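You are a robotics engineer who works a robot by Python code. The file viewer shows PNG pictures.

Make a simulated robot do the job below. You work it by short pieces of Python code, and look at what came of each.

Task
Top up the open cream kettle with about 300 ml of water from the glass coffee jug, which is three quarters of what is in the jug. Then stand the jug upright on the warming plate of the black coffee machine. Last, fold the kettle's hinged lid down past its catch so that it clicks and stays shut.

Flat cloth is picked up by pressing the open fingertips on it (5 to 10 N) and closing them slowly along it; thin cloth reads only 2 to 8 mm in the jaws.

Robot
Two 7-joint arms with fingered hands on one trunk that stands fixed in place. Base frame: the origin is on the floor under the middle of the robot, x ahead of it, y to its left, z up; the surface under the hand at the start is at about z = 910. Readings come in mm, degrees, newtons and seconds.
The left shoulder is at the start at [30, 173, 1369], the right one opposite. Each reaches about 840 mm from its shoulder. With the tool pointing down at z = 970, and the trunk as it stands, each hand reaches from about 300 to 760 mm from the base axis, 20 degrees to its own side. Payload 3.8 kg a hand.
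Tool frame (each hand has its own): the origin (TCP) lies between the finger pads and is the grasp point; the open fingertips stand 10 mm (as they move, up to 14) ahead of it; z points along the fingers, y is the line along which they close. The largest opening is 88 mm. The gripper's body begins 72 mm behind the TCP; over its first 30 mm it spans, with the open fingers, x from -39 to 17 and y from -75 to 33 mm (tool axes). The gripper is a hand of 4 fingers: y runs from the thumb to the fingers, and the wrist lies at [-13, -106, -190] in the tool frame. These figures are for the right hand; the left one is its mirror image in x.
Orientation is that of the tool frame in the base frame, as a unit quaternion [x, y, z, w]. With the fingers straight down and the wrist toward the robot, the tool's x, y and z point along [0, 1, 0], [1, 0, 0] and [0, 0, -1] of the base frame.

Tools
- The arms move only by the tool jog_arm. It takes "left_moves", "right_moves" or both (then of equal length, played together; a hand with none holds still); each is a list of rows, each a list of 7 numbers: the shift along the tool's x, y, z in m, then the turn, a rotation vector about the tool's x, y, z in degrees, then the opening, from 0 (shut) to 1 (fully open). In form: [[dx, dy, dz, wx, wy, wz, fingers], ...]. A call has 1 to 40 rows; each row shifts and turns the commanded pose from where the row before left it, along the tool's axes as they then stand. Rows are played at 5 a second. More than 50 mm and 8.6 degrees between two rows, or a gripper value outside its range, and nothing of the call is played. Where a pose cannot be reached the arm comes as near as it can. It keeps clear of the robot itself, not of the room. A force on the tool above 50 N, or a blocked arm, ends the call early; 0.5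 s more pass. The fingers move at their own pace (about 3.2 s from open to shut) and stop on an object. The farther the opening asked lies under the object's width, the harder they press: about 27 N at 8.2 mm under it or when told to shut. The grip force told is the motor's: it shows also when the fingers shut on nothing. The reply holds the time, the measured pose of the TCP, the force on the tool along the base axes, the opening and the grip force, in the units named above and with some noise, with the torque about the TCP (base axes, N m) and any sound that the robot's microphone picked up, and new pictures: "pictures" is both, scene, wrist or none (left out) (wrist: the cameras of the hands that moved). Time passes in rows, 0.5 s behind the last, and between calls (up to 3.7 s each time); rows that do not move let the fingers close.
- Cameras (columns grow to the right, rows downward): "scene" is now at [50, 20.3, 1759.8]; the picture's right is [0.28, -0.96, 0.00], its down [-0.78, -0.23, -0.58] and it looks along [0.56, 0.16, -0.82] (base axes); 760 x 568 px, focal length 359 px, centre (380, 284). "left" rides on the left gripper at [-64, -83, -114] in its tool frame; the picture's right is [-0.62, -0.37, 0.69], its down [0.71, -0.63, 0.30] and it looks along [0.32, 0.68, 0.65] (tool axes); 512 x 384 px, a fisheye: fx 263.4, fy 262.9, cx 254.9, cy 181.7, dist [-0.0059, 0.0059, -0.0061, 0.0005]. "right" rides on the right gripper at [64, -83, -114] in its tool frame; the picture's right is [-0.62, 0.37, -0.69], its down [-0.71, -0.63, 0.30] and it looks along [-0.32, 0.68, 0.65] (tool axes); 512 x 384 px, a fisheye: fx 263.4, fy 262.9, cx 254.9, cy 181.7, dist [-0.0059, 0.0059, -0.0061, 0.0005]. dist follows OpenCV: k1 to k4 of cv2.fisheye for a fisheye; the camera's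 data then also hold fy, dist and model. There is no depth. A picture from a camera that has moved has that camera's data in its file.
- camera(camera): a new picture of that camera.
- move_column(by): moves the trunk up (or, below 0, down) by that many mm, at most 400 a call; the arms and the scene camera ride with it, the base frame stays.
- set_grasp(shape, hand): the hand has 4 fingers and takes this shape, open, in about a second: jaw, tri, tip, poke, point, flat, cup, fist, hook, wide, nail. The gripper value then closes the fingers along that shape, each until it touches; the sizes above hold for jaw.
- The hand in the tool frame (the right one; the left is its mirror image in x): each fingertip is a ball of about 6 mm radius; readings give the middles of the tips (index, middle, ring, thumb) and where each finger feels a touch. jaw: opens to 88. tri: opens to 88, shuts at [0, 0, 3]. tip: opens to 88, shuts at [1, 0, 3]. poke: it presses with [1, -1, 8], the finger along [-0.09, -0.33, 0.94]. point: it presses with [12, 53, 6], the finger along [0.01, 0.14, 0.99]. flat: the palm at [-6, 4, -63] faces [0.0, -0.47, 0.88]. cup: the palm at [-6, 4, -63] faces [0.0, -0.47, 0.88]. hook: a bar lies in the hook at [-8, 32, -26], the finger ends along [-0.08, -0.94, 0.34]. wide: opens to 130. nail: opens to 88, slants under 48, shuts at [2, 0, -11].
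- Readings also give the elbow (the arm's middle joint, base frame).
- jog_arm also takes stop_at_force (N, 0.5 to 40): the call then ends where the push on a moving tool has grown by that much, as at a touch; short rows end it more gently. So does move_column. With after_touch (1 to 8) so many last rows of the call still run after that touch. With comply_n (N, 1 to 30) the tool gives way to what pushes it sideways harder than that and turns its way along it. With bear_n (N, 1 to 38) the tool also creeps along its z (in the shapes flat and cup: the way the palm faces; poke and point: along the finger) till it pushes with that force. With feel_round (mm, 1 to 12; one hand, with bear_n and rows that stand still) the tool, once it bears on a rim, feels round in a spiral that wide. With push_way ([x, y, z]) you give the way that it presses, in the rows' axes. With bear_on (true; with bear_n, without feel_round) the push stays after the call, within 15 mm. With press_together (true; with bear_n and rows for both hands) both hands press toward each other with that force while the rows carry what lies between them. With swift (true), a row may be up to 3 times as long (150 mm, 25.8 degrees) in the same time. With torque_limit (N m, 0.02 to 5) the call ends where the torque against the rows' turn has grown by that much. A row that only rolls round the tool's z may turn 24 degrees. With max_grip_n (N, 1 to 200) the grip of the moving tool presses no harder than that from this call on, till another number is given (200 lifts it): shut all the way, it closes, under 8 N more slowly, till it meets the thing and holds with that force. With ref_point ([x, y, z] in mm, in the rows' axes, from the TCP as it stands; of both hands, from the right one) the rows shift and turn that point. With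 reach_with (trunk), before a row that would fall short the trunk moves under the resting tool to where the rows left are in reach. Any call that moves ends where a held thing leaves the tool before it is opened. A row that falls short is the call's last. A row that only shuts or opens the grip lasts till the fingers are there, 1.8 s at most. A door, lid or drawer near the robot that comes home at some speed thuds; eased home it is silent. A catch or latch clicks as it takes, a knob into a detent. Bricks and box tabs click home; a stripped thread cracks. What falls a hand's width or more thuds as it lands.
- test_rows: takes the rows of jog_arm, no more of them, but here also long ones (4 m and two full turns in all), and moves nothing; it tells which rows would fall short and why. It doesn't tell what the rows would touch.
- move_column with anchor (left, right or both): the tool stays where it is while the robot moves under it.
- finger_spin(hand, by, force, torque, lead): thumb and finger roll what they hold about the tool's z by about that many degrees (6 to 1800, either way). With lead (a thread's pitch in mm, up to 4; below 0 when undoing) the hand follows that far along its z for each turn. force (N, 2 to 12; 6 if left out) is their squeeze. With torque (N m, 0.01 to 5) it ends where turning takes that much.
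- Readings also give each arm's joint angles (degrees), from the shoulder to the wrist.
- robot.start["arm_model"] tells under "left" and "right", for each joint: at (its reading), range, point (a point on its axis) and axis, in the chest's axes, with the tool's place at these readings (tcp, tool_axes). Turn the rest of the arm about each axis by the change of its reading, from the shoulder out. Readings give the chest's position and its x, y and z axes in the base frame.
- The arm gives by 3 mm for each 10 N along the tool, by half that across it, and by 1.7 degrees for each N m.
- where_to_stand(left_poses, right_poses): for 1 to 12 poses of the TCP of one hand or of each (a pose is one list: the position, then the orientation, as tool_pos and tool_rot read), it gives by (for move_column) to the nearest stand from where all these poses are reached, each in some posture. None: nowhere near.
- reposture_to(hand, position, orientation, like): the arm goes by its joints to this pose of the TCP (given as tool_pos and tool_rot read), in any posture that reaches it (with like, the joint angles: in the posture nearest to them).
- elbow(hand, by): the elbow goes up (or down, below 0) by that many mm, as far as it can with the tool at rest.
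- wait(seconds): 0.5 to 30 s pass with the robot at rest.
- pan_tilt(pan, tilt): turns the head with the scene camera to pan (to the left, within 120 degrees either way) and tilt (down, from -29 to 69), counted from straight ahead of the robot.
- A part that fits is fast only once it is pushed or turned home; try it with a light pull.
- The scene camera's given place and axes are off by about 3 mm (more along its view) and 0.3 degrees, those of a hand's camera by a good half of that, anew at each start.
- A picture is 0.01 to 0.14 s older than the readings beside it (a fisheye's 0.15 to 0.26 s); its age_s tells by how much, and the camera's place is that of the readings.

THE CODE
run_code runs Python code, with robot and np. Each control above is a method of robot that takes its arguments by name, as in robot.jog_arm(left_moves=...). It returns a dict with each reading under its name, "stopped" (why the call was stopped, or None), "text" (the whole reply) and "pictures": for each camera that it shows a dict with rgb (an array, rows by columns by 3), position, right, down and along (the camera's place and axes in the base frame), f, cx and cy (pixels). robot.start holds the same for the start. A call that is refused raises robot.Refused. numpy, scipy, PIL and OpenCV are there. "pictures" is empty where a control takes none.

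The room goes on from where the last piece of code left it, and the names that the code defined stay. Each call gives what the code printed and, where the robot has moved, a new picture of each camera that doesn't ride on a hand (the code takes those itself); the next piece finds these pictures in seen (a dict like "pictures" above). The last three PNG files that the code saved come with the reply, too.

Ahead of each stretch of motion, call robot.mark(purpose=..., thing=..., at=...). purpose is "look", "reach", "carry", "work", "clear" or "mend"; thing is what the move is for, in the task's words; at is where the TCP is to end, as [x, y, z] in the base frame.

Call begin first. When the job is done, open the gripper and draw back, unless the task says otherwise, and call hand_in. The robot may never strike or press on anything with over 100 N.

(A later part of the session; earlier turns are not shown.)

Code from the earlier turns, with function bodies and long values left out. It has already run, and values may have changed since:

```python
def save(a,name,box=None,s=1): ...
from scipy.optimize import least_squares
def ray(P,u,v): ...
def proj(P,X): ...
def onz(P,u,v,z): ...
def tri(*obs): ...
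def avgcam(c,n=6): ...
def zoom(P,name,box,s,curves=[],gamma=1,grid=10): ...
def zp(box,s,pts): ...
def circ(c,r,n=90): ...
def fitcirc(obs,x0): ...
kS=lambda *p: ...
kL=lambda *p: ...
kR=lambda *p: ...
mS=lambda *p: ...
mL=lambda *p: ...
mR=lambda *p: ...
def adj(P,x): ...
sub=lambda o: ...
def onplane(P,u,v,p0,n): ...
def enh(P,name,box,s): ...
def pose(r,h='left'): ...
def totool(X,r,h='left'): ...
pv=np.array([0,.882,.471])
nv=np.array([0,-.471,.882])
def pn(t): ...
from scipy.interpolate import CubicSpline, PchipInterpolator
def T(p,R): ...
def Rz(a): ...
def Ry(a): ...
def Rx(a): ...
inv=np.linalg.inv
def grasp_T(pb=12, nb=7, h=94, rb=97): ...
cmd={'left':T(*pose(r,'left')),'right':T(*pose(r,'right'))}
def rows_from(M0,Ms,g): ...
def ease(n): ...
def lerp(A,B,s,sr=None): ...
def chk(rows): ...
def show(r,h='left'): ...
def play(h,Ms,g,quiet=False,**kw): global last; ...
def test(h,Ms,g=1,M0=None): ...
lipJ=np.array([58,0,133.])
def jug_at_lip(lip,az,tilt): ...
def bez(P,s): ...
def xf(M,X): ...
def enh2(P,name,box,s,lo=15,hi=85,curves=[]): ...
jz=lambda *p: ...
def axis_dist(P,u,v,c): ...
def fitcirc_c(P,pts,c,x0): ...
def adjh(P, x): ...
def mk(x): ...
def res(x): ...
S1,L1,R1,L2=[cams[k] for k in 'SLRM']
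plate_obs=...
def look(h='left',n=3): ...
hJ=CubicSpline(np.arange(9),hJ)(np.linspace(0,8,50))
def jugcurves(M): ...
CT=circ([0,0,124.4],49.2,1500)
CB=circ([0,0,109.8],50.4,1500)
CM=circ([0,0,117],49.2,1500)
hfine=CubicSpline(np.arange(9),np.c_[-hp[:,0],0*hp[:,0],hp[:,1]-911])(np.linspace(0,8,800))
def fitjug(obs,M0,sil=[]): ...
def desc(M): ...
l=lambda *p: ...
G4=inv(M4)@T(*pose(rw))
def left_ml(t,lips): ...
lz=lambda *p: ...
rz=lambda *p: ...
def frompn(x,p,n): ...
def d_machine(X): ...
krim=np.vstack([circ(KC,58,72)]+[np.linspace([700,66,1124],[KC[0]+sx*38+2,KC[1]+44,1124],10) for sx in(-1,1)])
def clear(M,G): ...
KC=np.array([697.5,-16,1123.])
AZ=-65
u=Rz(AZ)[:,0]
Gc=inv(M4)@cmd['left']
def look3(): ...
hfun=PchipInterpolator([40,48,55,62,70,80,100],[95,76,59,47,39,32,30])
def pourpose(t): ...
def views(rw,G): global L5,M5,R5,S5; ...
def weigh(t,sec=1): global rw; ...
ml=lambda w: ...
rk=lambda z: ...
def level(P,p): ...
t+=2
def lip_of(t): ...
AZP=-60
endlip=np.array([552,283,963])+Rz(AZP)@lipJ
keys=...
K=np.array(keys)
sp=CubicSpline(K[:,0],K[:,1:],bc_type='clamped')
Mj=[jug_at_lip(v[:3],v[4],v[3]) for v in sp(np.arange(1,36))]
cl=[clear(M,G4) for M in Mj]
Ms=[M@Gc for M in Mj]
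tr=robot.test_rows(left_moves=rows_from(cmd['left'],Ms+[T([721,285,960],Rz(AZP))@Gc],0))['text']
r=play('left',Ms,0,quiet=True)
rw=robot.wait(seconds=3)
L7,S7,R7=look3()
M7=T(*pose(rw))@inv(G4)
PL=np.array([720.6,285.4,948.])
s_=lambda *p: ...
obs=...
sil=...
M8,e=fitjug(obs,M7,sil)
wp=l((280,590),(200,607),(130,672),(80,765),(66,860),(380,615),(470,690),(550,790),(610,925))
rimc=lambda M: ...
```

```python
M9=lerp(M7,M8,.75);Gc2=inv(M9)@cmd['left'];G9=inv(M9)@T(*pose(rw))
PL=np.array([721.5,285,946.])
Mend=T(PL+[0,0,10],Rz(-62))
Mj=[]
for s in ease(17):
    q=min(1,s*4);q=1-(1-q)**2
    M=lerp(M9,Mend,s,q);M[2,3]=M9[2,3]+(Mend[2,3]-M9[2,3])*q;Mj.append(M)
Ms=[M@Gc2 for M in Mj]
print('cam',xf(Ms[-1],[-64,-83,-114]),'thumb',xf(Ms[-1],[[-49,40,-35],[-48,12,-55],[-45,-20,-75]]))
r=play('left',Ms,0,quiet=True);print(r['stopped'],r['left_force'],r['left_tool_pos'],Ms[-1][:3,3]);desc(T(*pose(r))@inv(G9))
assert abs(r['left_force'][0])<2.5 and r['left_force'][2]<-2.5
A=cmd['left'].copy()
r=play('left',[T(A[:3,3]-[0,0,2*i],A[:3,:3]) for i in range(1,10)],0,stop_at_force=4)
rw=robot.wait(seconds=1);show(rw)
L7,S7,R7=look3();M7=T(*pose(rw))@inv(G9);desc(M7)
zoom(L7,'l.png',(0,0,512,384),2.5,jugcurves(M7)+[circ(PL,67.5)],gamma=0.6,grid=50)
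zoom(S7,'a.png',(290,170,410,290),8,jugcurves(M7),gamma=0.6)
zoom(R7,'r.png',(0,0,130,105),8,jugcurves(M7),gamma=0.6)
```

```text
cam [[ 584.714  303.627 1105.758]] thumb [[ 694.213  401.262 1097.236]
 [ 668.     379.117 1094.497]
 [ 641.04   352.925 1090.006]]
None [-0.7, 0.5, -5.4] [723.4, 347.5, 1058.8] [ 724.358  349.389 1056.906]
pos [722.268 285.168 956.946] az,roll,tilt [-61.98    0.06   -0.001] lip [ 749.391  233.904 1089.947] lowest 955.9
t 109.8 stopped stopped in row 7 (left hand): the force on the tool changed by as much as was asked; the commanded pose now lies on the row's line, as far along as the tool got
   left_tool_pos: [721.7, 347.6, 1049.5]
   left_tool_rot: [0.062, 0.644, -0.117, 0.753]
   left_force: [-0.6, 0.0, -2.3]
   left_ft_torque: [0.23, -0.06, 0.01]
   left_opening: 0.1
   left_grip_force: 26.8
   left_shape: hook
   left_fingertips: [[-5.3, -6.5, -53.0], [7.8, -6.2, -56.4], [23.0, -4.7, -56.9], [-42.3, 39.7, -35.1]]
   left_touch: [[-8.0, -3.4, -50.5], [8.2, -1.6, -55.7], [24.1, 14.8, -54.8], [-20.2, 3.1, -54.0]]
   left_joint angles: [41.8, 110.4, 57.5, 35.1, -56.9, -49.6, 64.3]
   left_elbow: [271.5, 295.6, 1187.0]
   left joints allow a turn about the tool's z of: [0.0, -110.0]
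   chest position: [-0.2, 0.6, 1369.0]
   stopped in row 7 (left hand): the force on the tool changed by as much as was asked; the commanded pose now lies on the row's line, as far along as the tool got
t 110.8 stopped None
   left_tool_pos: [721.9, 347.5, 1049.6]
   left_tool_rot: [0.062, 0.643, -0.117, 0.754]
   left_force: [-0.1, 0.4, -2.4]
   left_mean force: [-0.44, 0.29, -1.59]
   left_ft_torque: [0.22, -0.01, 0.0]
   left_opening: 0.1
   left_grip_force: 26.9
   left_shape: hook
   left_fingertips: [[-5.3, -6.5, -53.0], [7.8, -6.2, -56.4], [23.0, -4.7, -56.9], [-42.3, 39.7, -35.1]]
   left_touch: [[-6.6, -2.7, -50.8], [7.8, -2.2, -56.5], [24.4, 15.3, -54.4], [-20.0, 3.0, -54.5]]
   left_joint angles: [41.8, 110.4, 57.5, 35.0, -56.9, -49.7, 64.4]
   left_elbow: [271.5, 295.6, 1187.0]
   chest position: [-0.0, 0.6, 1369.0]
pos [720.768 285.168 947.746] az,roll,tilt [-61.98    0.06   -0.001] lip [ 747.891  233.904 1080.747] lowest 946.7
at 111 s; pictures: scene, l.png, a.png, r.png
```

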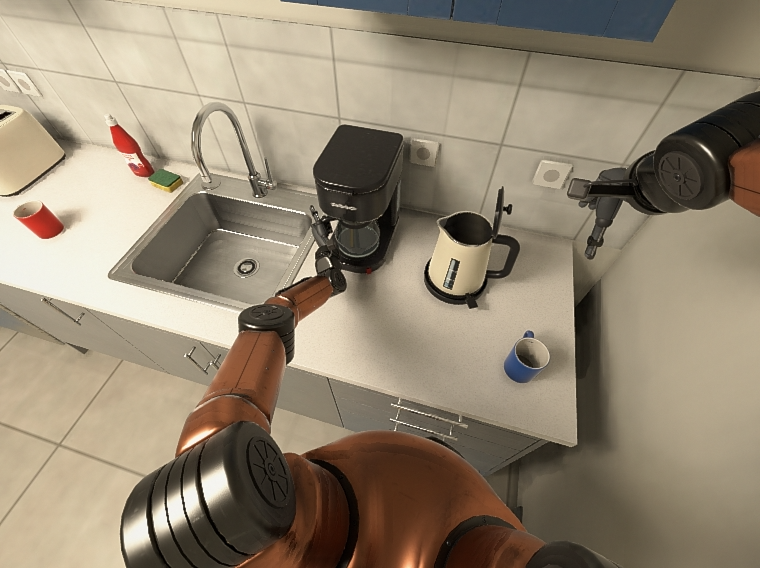

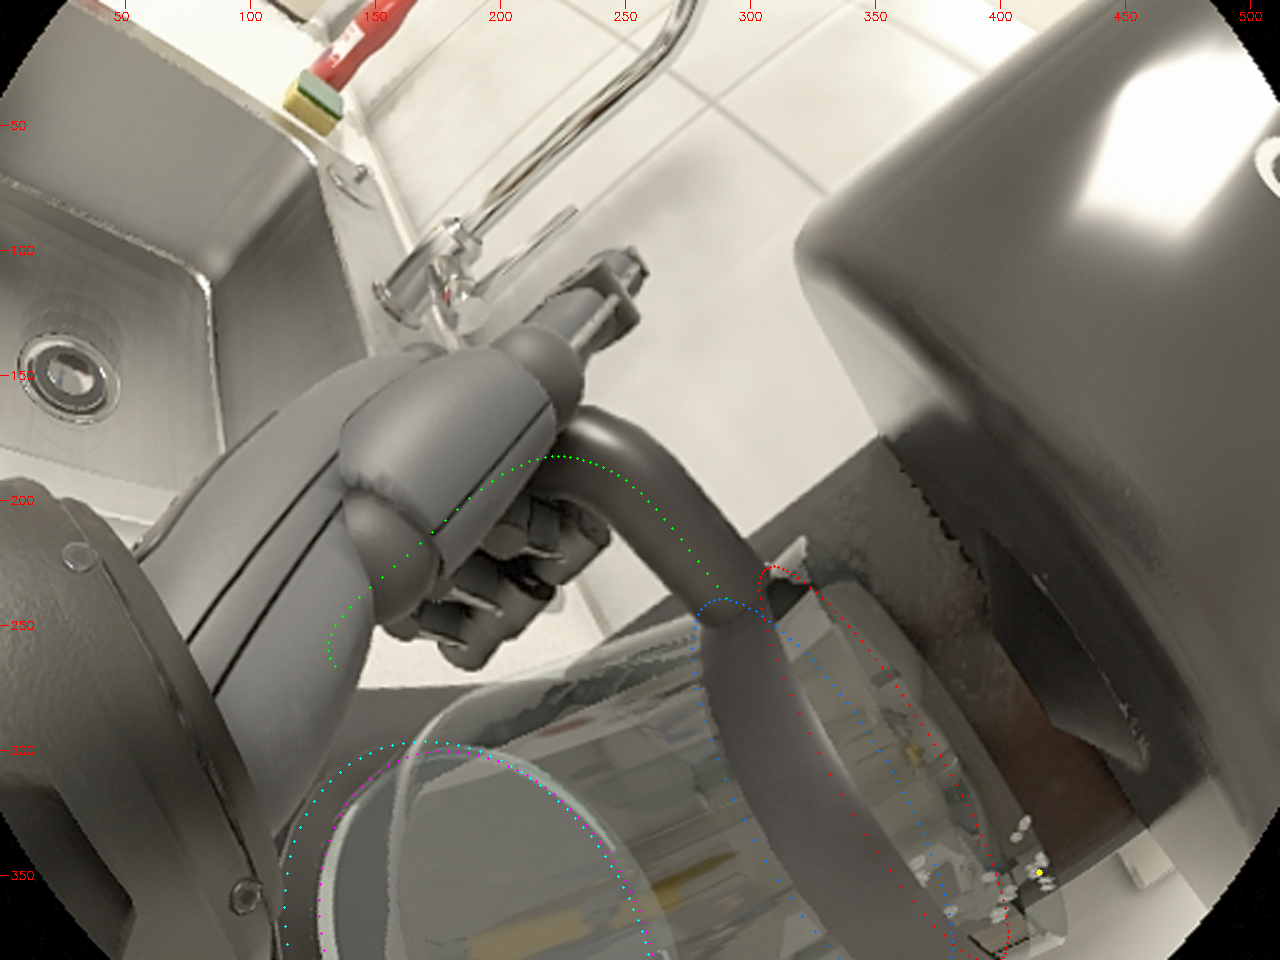

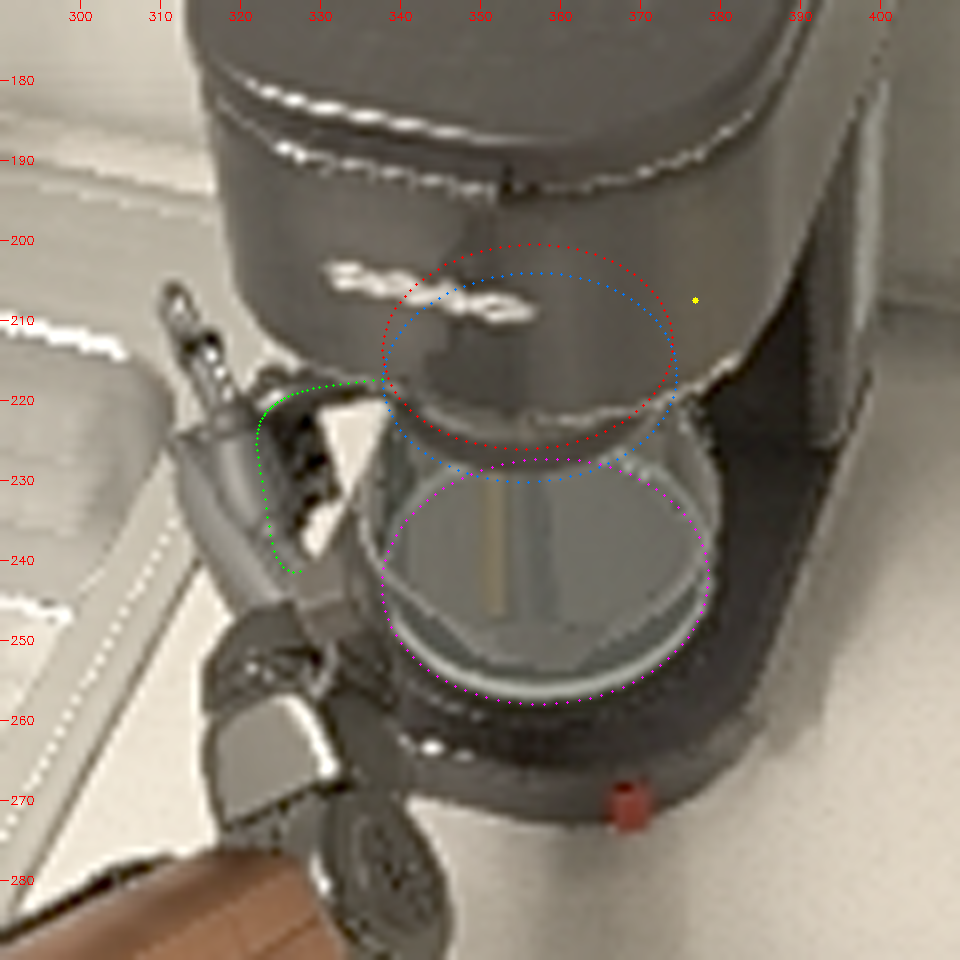

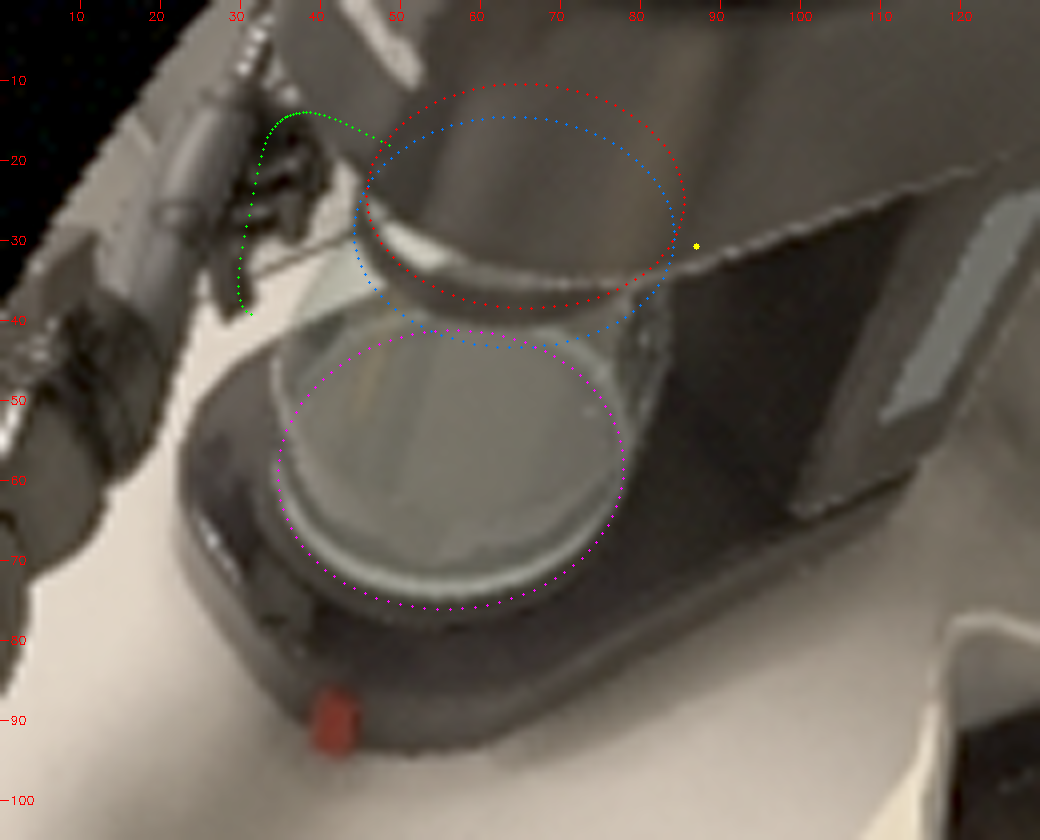

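```python
A=cmd['left'].copy();pw=A[:3,:3]@pv;nw=A[:3,:3]@nv;pw[2]=0;nw[2]=0;pw/=np.linalg.norm(pw);nw/=np.linalg.norm(nw);print(pw,nw)
robot.mark(purpose='clear',thing='glass coffee jug',at=[540,440,1130])
gs=[.08,.16,.25,.34,.44,.55,.68,.82,.94,1]
ss=[.15,.4,.7,.9,1,1,1,1,1,1]
r=play('left',[T(A[:3,3]+s*(-3*pw+[0,0,-1]),A[:3,:3]) for s in ss],gs)
L7,S7,R7=look3()
zoom(L7,'l.png',(0,0,512,384),2.5,jugcurves(M7)+[circ(PL,67.5)],gamma=0.6,grid=50)
zoom(S7,'a.png',(290,170,410,290),8,jugcurves(M7),gamma=0.6)
zoom(R7,'r.png',(0,0,130,105),8,jugcurves(M7),gamma=0.6)
```

```text
[0.677 0.736 0.   ] [ 0.733 -0.68   0.   ]
t 114.7 stopped None
   left_tool_pos: [721.9, 346.6, 1049.2]
   left_tool_rot: [0.063, 0.644, -0.117, 0.753]
   left_force: [-1.6, 0.3, 0.3]
   left_mean force: [-0.13, 0.07, -0.02]
   left_ft_torque: [0.03, 0.02, -0.01]
   left_opening: 40.1
   left_grip_force: 0.1
   left_shape: hook
   left_fingertips: [[-7.0, 28.3, -13.9], [7.3, 31.0, -8.5], [24.4, 26.7, -12.6], [-42.3, 39.7, -35.1]]
   left_joint angles: [41.6, 110.6, 57.3, 34.7, -57.0, -49.8, 64.5]
   left_elbow: [269.6, 289.2, 1186.3]
   left joints allow a turn about the tool's z of: [0.0, -110.0]
   chest position: [-0.2, 0.4, 1369.1]
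at 115 s; pictures: scene, l.png, a.png, r.png
```

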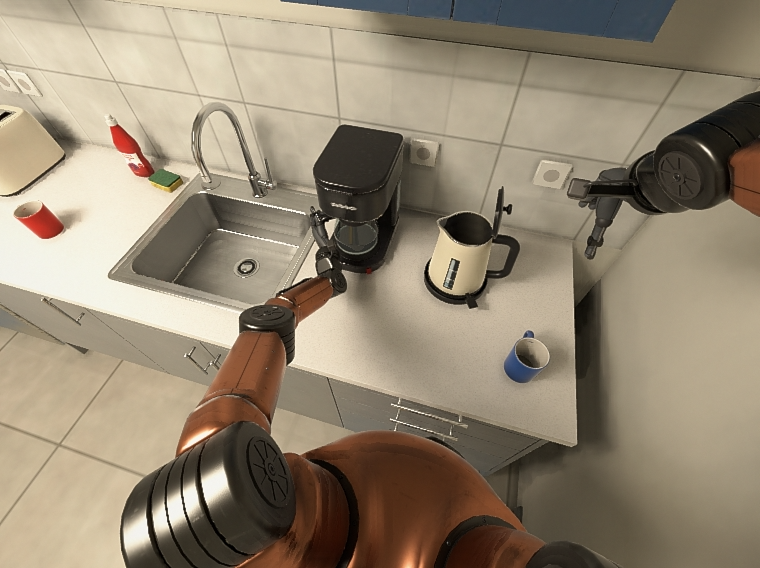

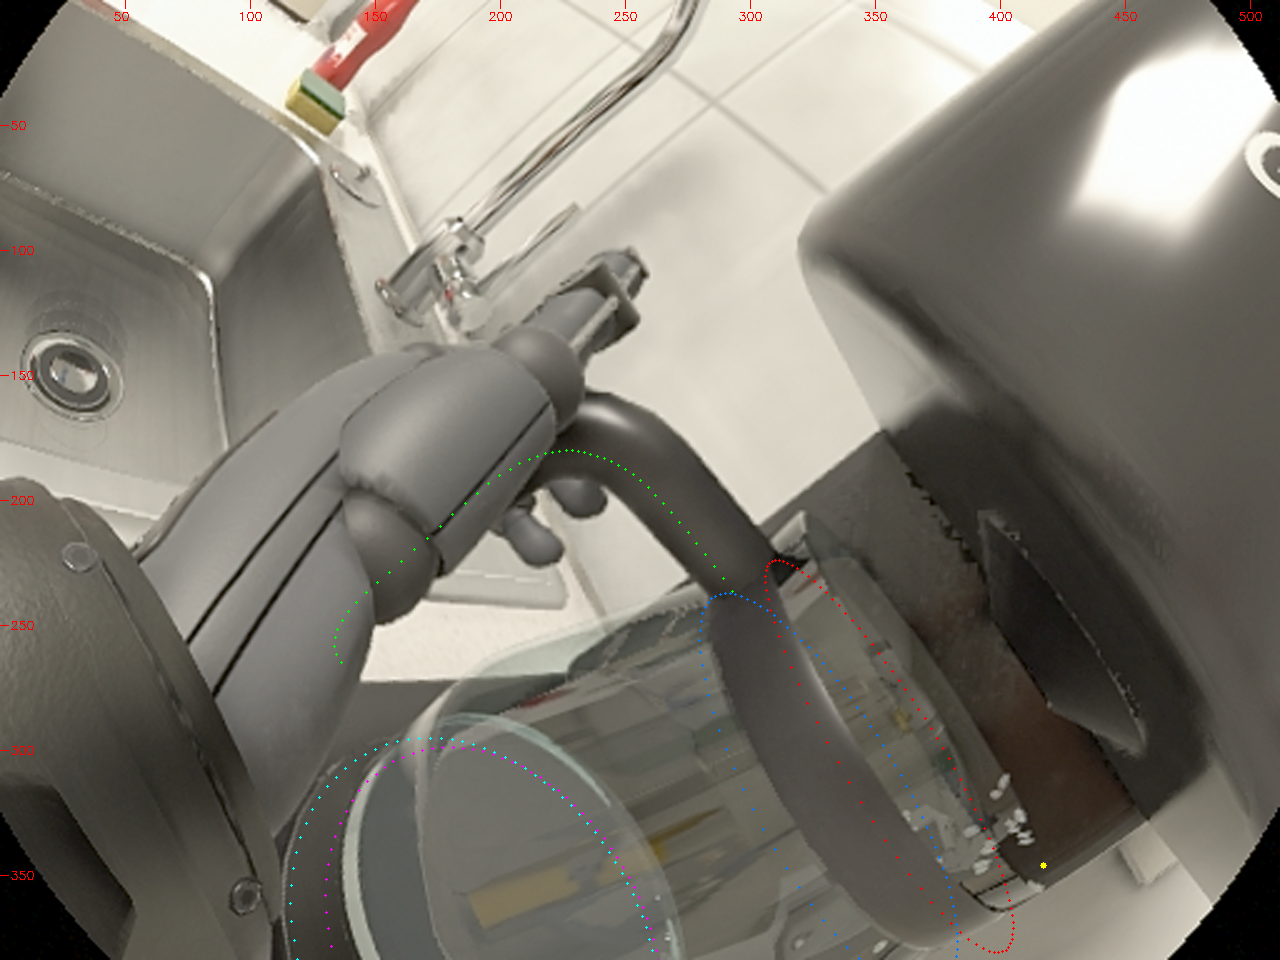

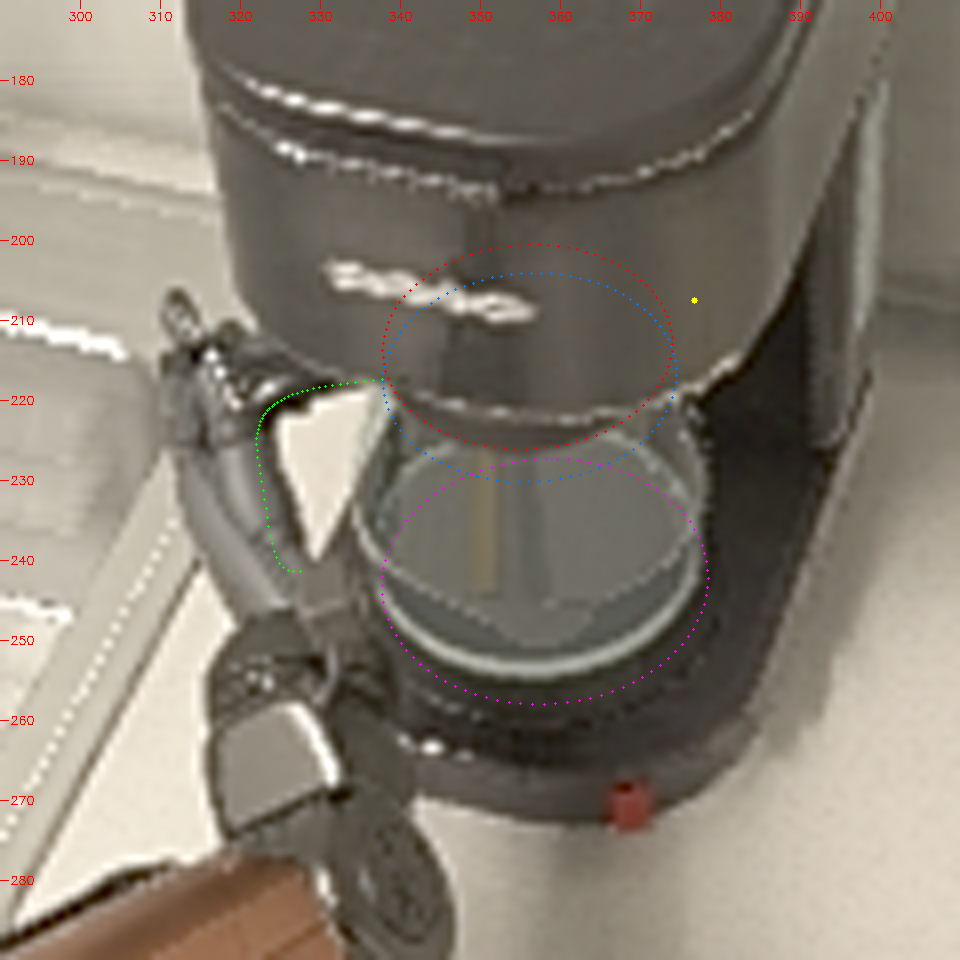

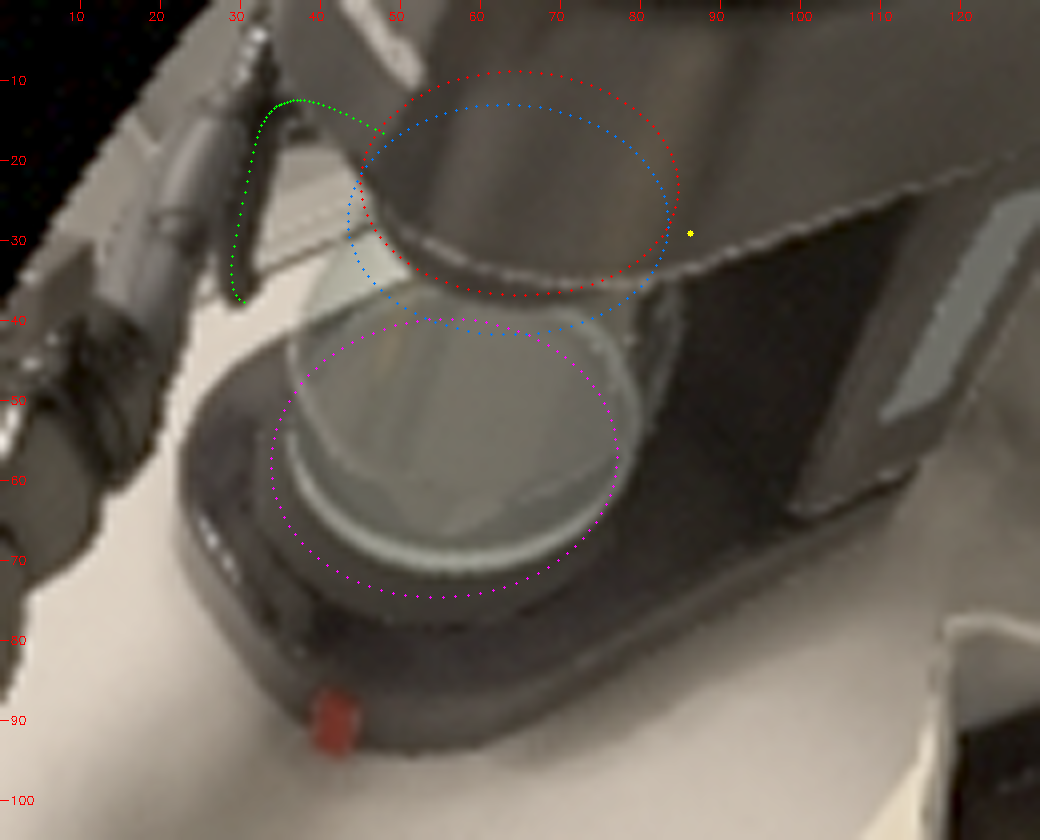

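```python
sS=lambda *p:zp((290,170),8,p);sR=lambda *p:zp((0,0),8,p);sL=lambda *p:zp((0,0),2.5,p)
def c_at(P,pts,z):
    X=np.array([onz(P,*p,z) for p in pts]);s=least_squares(lambda x:np.hypot(*(X[:,:2]-x[:2]).T)-x[2],[*X[:,:2].mean(0),60]);return s.x
ringS=sS((380,600),(440,652),(525,668),(610,650),(672,600),(697,540));ringR=sR((288,440),(315,495),(380,545),(460,562),(550,540),(615,480),(638,420));ringL=sL((415,722),(372,780),(350,860),(357,950))
for P,p in((S7,ringS),(R7,ringR),(L7,ringL)):print('ring',c_at(P,p,949))
print('plate R',c_at(R7,sR((255,470),(285,545),(350,600),(450,626),(540,605),(610,540)),946))
print('plate L',c_at(L7,sL((335,770),(300,820),(281,890),(282,950),(390,742)),946))
print('plate S',c_at(S1,plate_obs[0][1],946))
zoom(L7,'l.png',(95,260,290,384),6,gamma=0.5)
zoom(R7,'r.png',(15,25,100,95),12,gamma=0.45)
zoom(S7,'a.png',(325,210,395,275),14,gamma=0.4)
```

```text
ring [740.634 297.924  62.926]
ring [737.143 298.477  62.534]
ring [759.861 271.985  92.817]
plate R [724.207 285.304  67.267]
plate L [720.511 282.138  70.684]
plate S [721.99  285.061  67.434]
at 115 s; pictures: l.png, r.png, a.png
```

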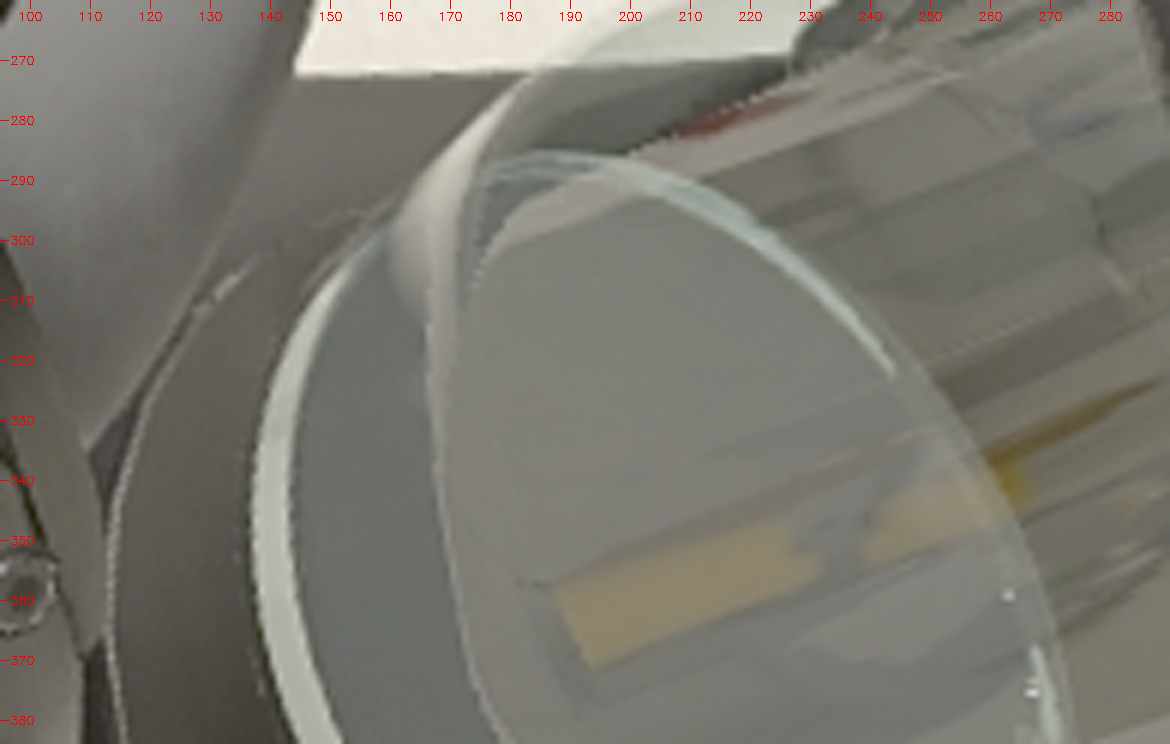

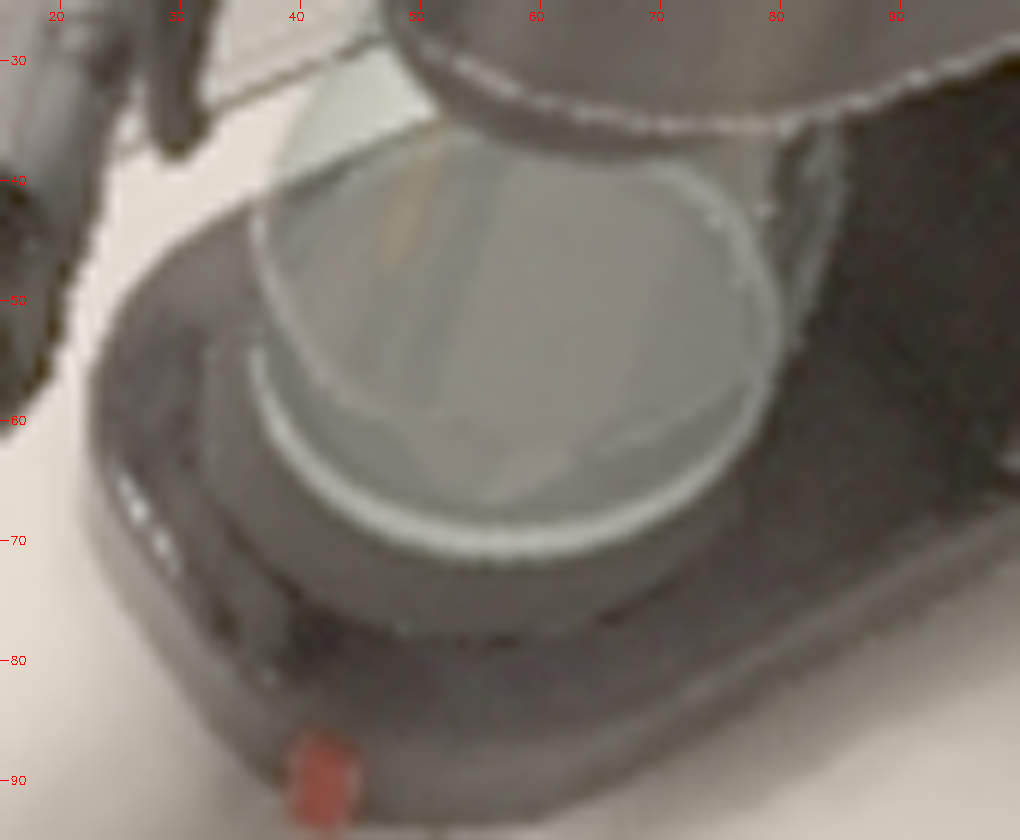

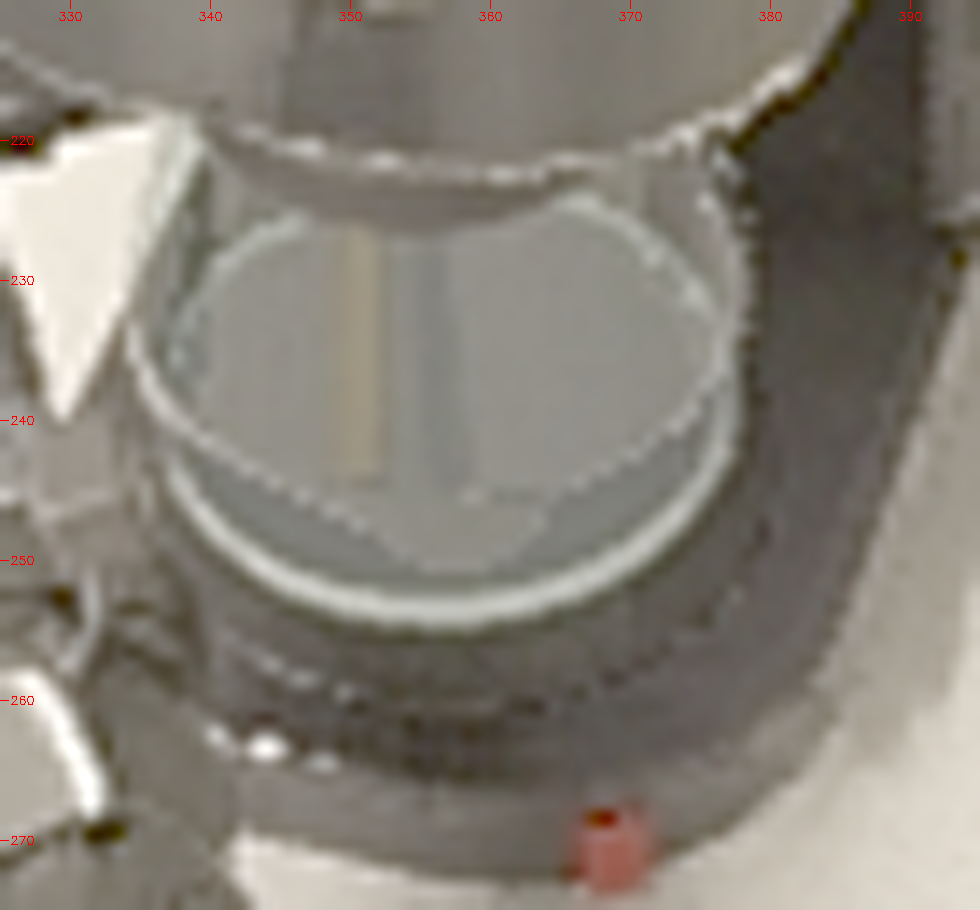

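```python
zl=lambda *p:zp((95,260),6,p);zr=lambda *p:zp((15,25),12,p);zs_=lambda *p:zp((325,210),14,p)
def c_fix(P,pts,z,r_):
    X=np.array([onz(P,*p,z) for p in pts]);s=least_squares(lambda x:np.hypot(*(X[:,:2]-x[:2]).T)-r_,[725,290]);return s.x,np.round(s.fun,1)
wl=zl((480,165),(560,151),(660,168),(760,220),(850,310),(950,435),(1020,560),(1070,720),(350,262),(300,380),(291,500),(305,620),(340,740))
wr=zr((660,165),(740,215),(778,320),(740,440),(640,510),(510,535),(380,500),(290,430))
ws=zs_((180,335),(230,255),(300,217),(580,202),(660,255),(715,330),(680,510),(570,580),(440,598),(300,568),(210,505))
print('water',fitcirc([(L7,wl),(S7,ws)],[730,290,957,60]));print(c_at(L7,wl,957),c_at(R7,wr,957),c_at(S7,ws,957))
print('base',c_fix(L7,zl((320,280),(270,380),(252,500),(258,620),(285,740)),951,60.5),c_fix(R7,zr((250,390),(310,495),(400,548),(510,565),(640,535),(750,450)),951,60.5),c_fix(S7,zs_((168,480),(240,570),(340,617),(440,628),(560,608),(680,540),(735,460)),951,60.5))
print('plate',c_fix(L7,zl((240,268),(150,400),(112,540),(120,730),(360,213)),946,67.4),c_fix(R7,zr((205,420),(240,520),(320,595),(470,640),(620,615),(720,550)),946,67.4),c_fix(S7,zs_((255,660),(350,700),(470,715),(630,683),(735,595)),946,67.4))
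sL=lambda *p:zp((0,0),2.5,p)
obs=[(L7,CT,sL((790,545),(780,600),(820,685),(870,775),(930,855),(1000,910)),1),(L7,CB,sL((708,620),(735,715),(790,830),(850,910),(920,948)),1),(L7,hfine,sL((735,570),(690,510),(650,465)),.5)]
sil=[(L7,zl((320,280),(270,380),(252,500),(258,620),(285,740),(450,145),(600,22)),1),(S7,zs_((168,480),(240,570),(340,617),(440,628),(560,608),(680,540),(735,460)),.5)]
M10,e=fitjug(obs,T([733,293,947],Rz(-55)),sil);print(e);desc(M10)
Gn=inv(M10)@T(*pose(r));print([pn(t_).round(1) for t_ in xf(inv(Gn),hJ[::7])],pn(xf(inv(Gn),[0,0,70])[0]))
```

```text
water (array([731.056, 292.572, 959.899,  60.646]), array([ 0.7,  1. ,  1.2,  0.7, -2.6, -2.6, -0.5,  2.9,  1.1,  1.1,  0.8,  1.1,  1.9, -1.2,  1.3, -0.1,  1. , -0.5, -0.3,  0.8, -0. , -2.1, -3. , -2.5]))
[733.119 291.801  62.71 ] [734.142 291.816  60.669] [734.83  293.162  60.317]
base (array([729.218, 291.784]), array([ 0.5, -0.1, -0.7, -0.4,  0.8])) (array([730.694, 289.424]), array([ 1.7,  0.1, -0.4, -0.5, -0.4,  2. ])) (array([731.718, 291.724]), array([ 2. ,  0.7, -0.1, -0.9, -0.9,  0.6,  2.2]))
plate (array([719.616, 286.586]), array([ 0.5, -0.3, -0.3,  0.3, -0.2])) (array([723.853, 283.655]), array([ 1.1, -0.2, -0.6, -0.1,  0.2,  0.6])) (array([721.596, 284.354]), array([ 0.3, -0.5, -0.4,  1. , -0.5]))
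[-0.5  0.1 -0.3  0.3 -1.1  0.3 -0.5 -0.4  1.2  1.6 -1.5 -0.2 -0.1  0.2  0.2  0.1 -0.1  0.2  1.3  0.   0.5 -0.1 -0.5 -0.8 -1.3 -0.9  0.3  1.4]
pos [727.991 291.919 948.767] az,roll,tilt [-58.672   0.2     0.607] lip [ 758.482  240.933 1081.143] lowest 947.1
[array([-18.9,   3.7,  54.7]), array([-22.8,   9. ,  36.7]), array([-22.9,  12.6,  24. ]), array([-19. ,  14.6,  15.8]), array([-10. ,  15.7,   9.4]), array([12.6, 15.7,  3.8]), array([43.8, 15.1, -2.3]), array([61.7, 12.6,  2.3])] [ 36.154 -11.19   94.027]
at 115 s; pictures: none, as the robot has not moved
```

```python
print('right wall',onz(S1,517,465,0),onplane(S1,640,215,np.array([950,0,0]),np.array([1,0,0])))
H=np.array([698,-73,1131.])
Rdown=np.array([[0,1,0],[1,0,0],[0,0,-1.]]).T
tips=np.array([[5,6,3],[-9,6,3],[-23,6,0],[0,-7,3.]])
def lidpose(al,gap=0,ra=74,hk=19.5):
    a=np.radians(al);al_=np.array([0,np.cos(a),np.sin(a)]);no=np.array([0,-np.sin(a),np.cos(a)])
    R=Rx(max(al,0)/2)@Rdown;tw=tips@R.T
    ref=R@np.array([np.interp(al,[0,25],[-1,2.5]),1,3.])
    p=H+al_*(ra-ref@al_)+no*(hk+6+gap-(tw@no).min())-np.array([ref[0],0,0])
    return T(p,R)
A=cmd['left'].copy();p0=A[:3,3];n=22
EL=T([530,450,1130],Rz(-20)@A[:3,:3])
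ML=[]
for s in ease(n):
    M=lerp(A,EL,s,np.clip((s-.3)/.7,0,1));M[:3,3]=bez([p0,p0-80*nw+[0,0,2],p0-140*nw+[-20,0,15],EL[:3,3]],s);ML.append(M)
B=cmd['right'];ER=lidpose(90,30);MR=[]
for s in ease(n):
    M=lerp(B,ER,s);M[:3,3]=bez([B[:3,3],[600,-185,1330],ER[:3,3]+[0,-50,15],ER[:3,3]],s);MR.append(M)
gr=list(np.clip(np.linspace(.93,-.25,n),0,1))
rl=rows_from(A,ML,1);rr=rows_from(B,MR,gr);print(chk(rl),chk(rr),ER[:3,3],lidpose(0)[:3,3])
t1=robot.test_rows(left_moves=rl,right_moves=rr)['text'];t2=robot.test_rows(right_moves=rows_from(B,MR+[lidpose(a) for a in range(90,-11,-10)],0))['text'];print(t1,t2)
assert 'every row' in t1 and 'every row' in t2
```

```text
right wall [ 466.519 -489.762    0.   ] [ 950.    -466.005 1056.481]
(22, np.float64(15.718450547967594), np.float64(1.9426854137597973)) (22, np.float64(24.997880275769774), np.float64(3.059729526671676)) [ 697.    -134.157 1205.354] [ 697.     2.  1159.5]
every row is in reach
left fingertips at the last pose, as now bent (base frame): [[536.0, 483.0, 1132.0], [544.0, 480.0, 1119.0], [539.0, 476.0, 1102.0], [522.0, 509.0, 1163.0]]
right fingertips at the last pose, as now bent (base frame): [[745.0, -129.0, 1208.0], [746.0, -138.0, 1197.0], [746.0, -150.0, 1190.0], [646.0, -133.0, 1205.0]] every row is in reach
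right fingertips at the last pose, as now bent (base frame): [[745.0, 11.0, 1146.0], [746.0, -3.0, 1145.0], [746.0, -17.0, 1148.0], [646.0, 6.0, 1147.0]]
at 115 s; pictures: scene
```

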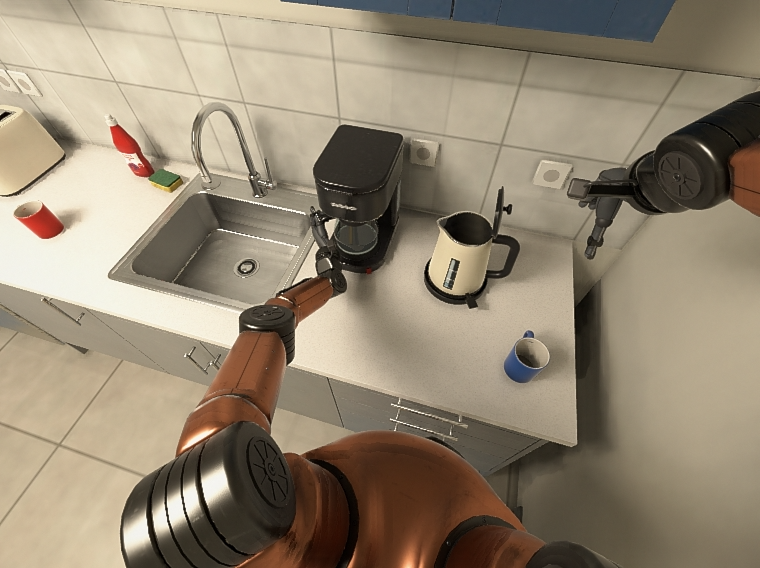

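```python
ML=[]
for s in ease(16):
    M=lerp(A,EL,s,np.clip((s-.3)/.7,0,1));M[:3,3]=bez([p0,p0-80*nw+[0,0,2],p0-140*nw+[-20,0,15],EL[:3,3]],s);ML.append(M)
robot.mark(purpose='clear',thing='glass coffee jug',at=EL[:3,3].tolist())
r=play('left',ML,1)
assert not r['stopped']
n=17;MR=[]
for s in ease(n):
    M=lerp(B,ER,s);M[:3,3]=bez([B[:3,3],[600,-185,1330],ER[:3,3]+[0,-50,15],ER[:3,3]],s);MR.append(M)
robot.mark(purpose='reach',thing="kettle's hinged lid",at=lidpose(90)[:3,3].tolist())
r=play('right',MR,list(np.clip(np.linspace(.93,-.07,n),0,1)))
L7,S7,R7=look3()
def lidcurves(al):
    a=np.radians(al);al_=np.array([0,np.cos(a),np.sin(a)]);no=np.array([0,-np.sin(a),np.cos(a)]);M=T(H,np.array([[1,0,0],al_,no]).T)
    c_=circ([0,57,-7],58);c_[:,1]=np.minimum(c_[:,1],98)
    return [xf(M,c_),xf(M,circ([0,74,19.5],11,30)),krim]
zoom(R7,'r.png',(0,0,512,384),2.5,lidcurves(90),gamma=0.6,grid=50)
zoom(S7,'a.png',(310,140,600,320),4,lidcurves(90),gamma=0.6)
zoom(L7,'l.png',(0,0,512,384),2.5,gamma=0.6,grid=50)
```

```text
t 118.2 stopped None
   left_tool_pos: [531.3, 451.4, 1129.7]
   left_tool_rot: [0.173, 0.623, -0.247, 0.722]
   left_force: [0.3, 0.4, 0.2]
   left_ft_torque: [0.0, 0.04, -0.01]
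   left_opening: 40.2
   left_grip_force: 0.1
   left_shape: hook
   left_fingertips: [[-7.0, 28.3, -13.9], [7.3, 31.0, -8.5], [24.4, 26.7, -12.6], [-42.3, 39.7, -35.1]]
   left_joint angles: [82.3, 78.9, 45.2, 87.9, -79.6, -49.5, 83.4]
   left_elbow: [99.3, 481.5, 1297.6]
   left joints allow a turn about the tool's z of: [70.0, -40.0]
   chest position: [-0.3, 0.5, 1369.1]
t 122.1 stopped None
   right_tool_pos: [696.4, -134.9, 1204.8]
   right_tool_rot: [0.654, 0.654, 0.269, -0.271]
   right_force: [0.6, -0.3, -0.4]
   right_ft_torque: [-0.01, 0.05, 0.01]
   right_opening: 0.0
   right_grip_force: 14.1
   right_shape: jaw
   right_fingertips: [[4.6, 2.3, 3.0], [-9.5, 0.9, 3.3], [-24.0, 3.6, -0.9], [-1.1, -3.1, 2.1]]
   right_joint angles: [31.3, 68.7, 45.4, 60.5, -18.9, 27.8, -0.2]
   right_elbow: [305.2, -337.3, 1410.2]
   right joints allow a turn about the tool's z of: [70.0, -40.0]
   chest position: [-0.0, 0.5, 1369.1]
at 122 s; pictures: scene, r.png, a.png, l.png
```

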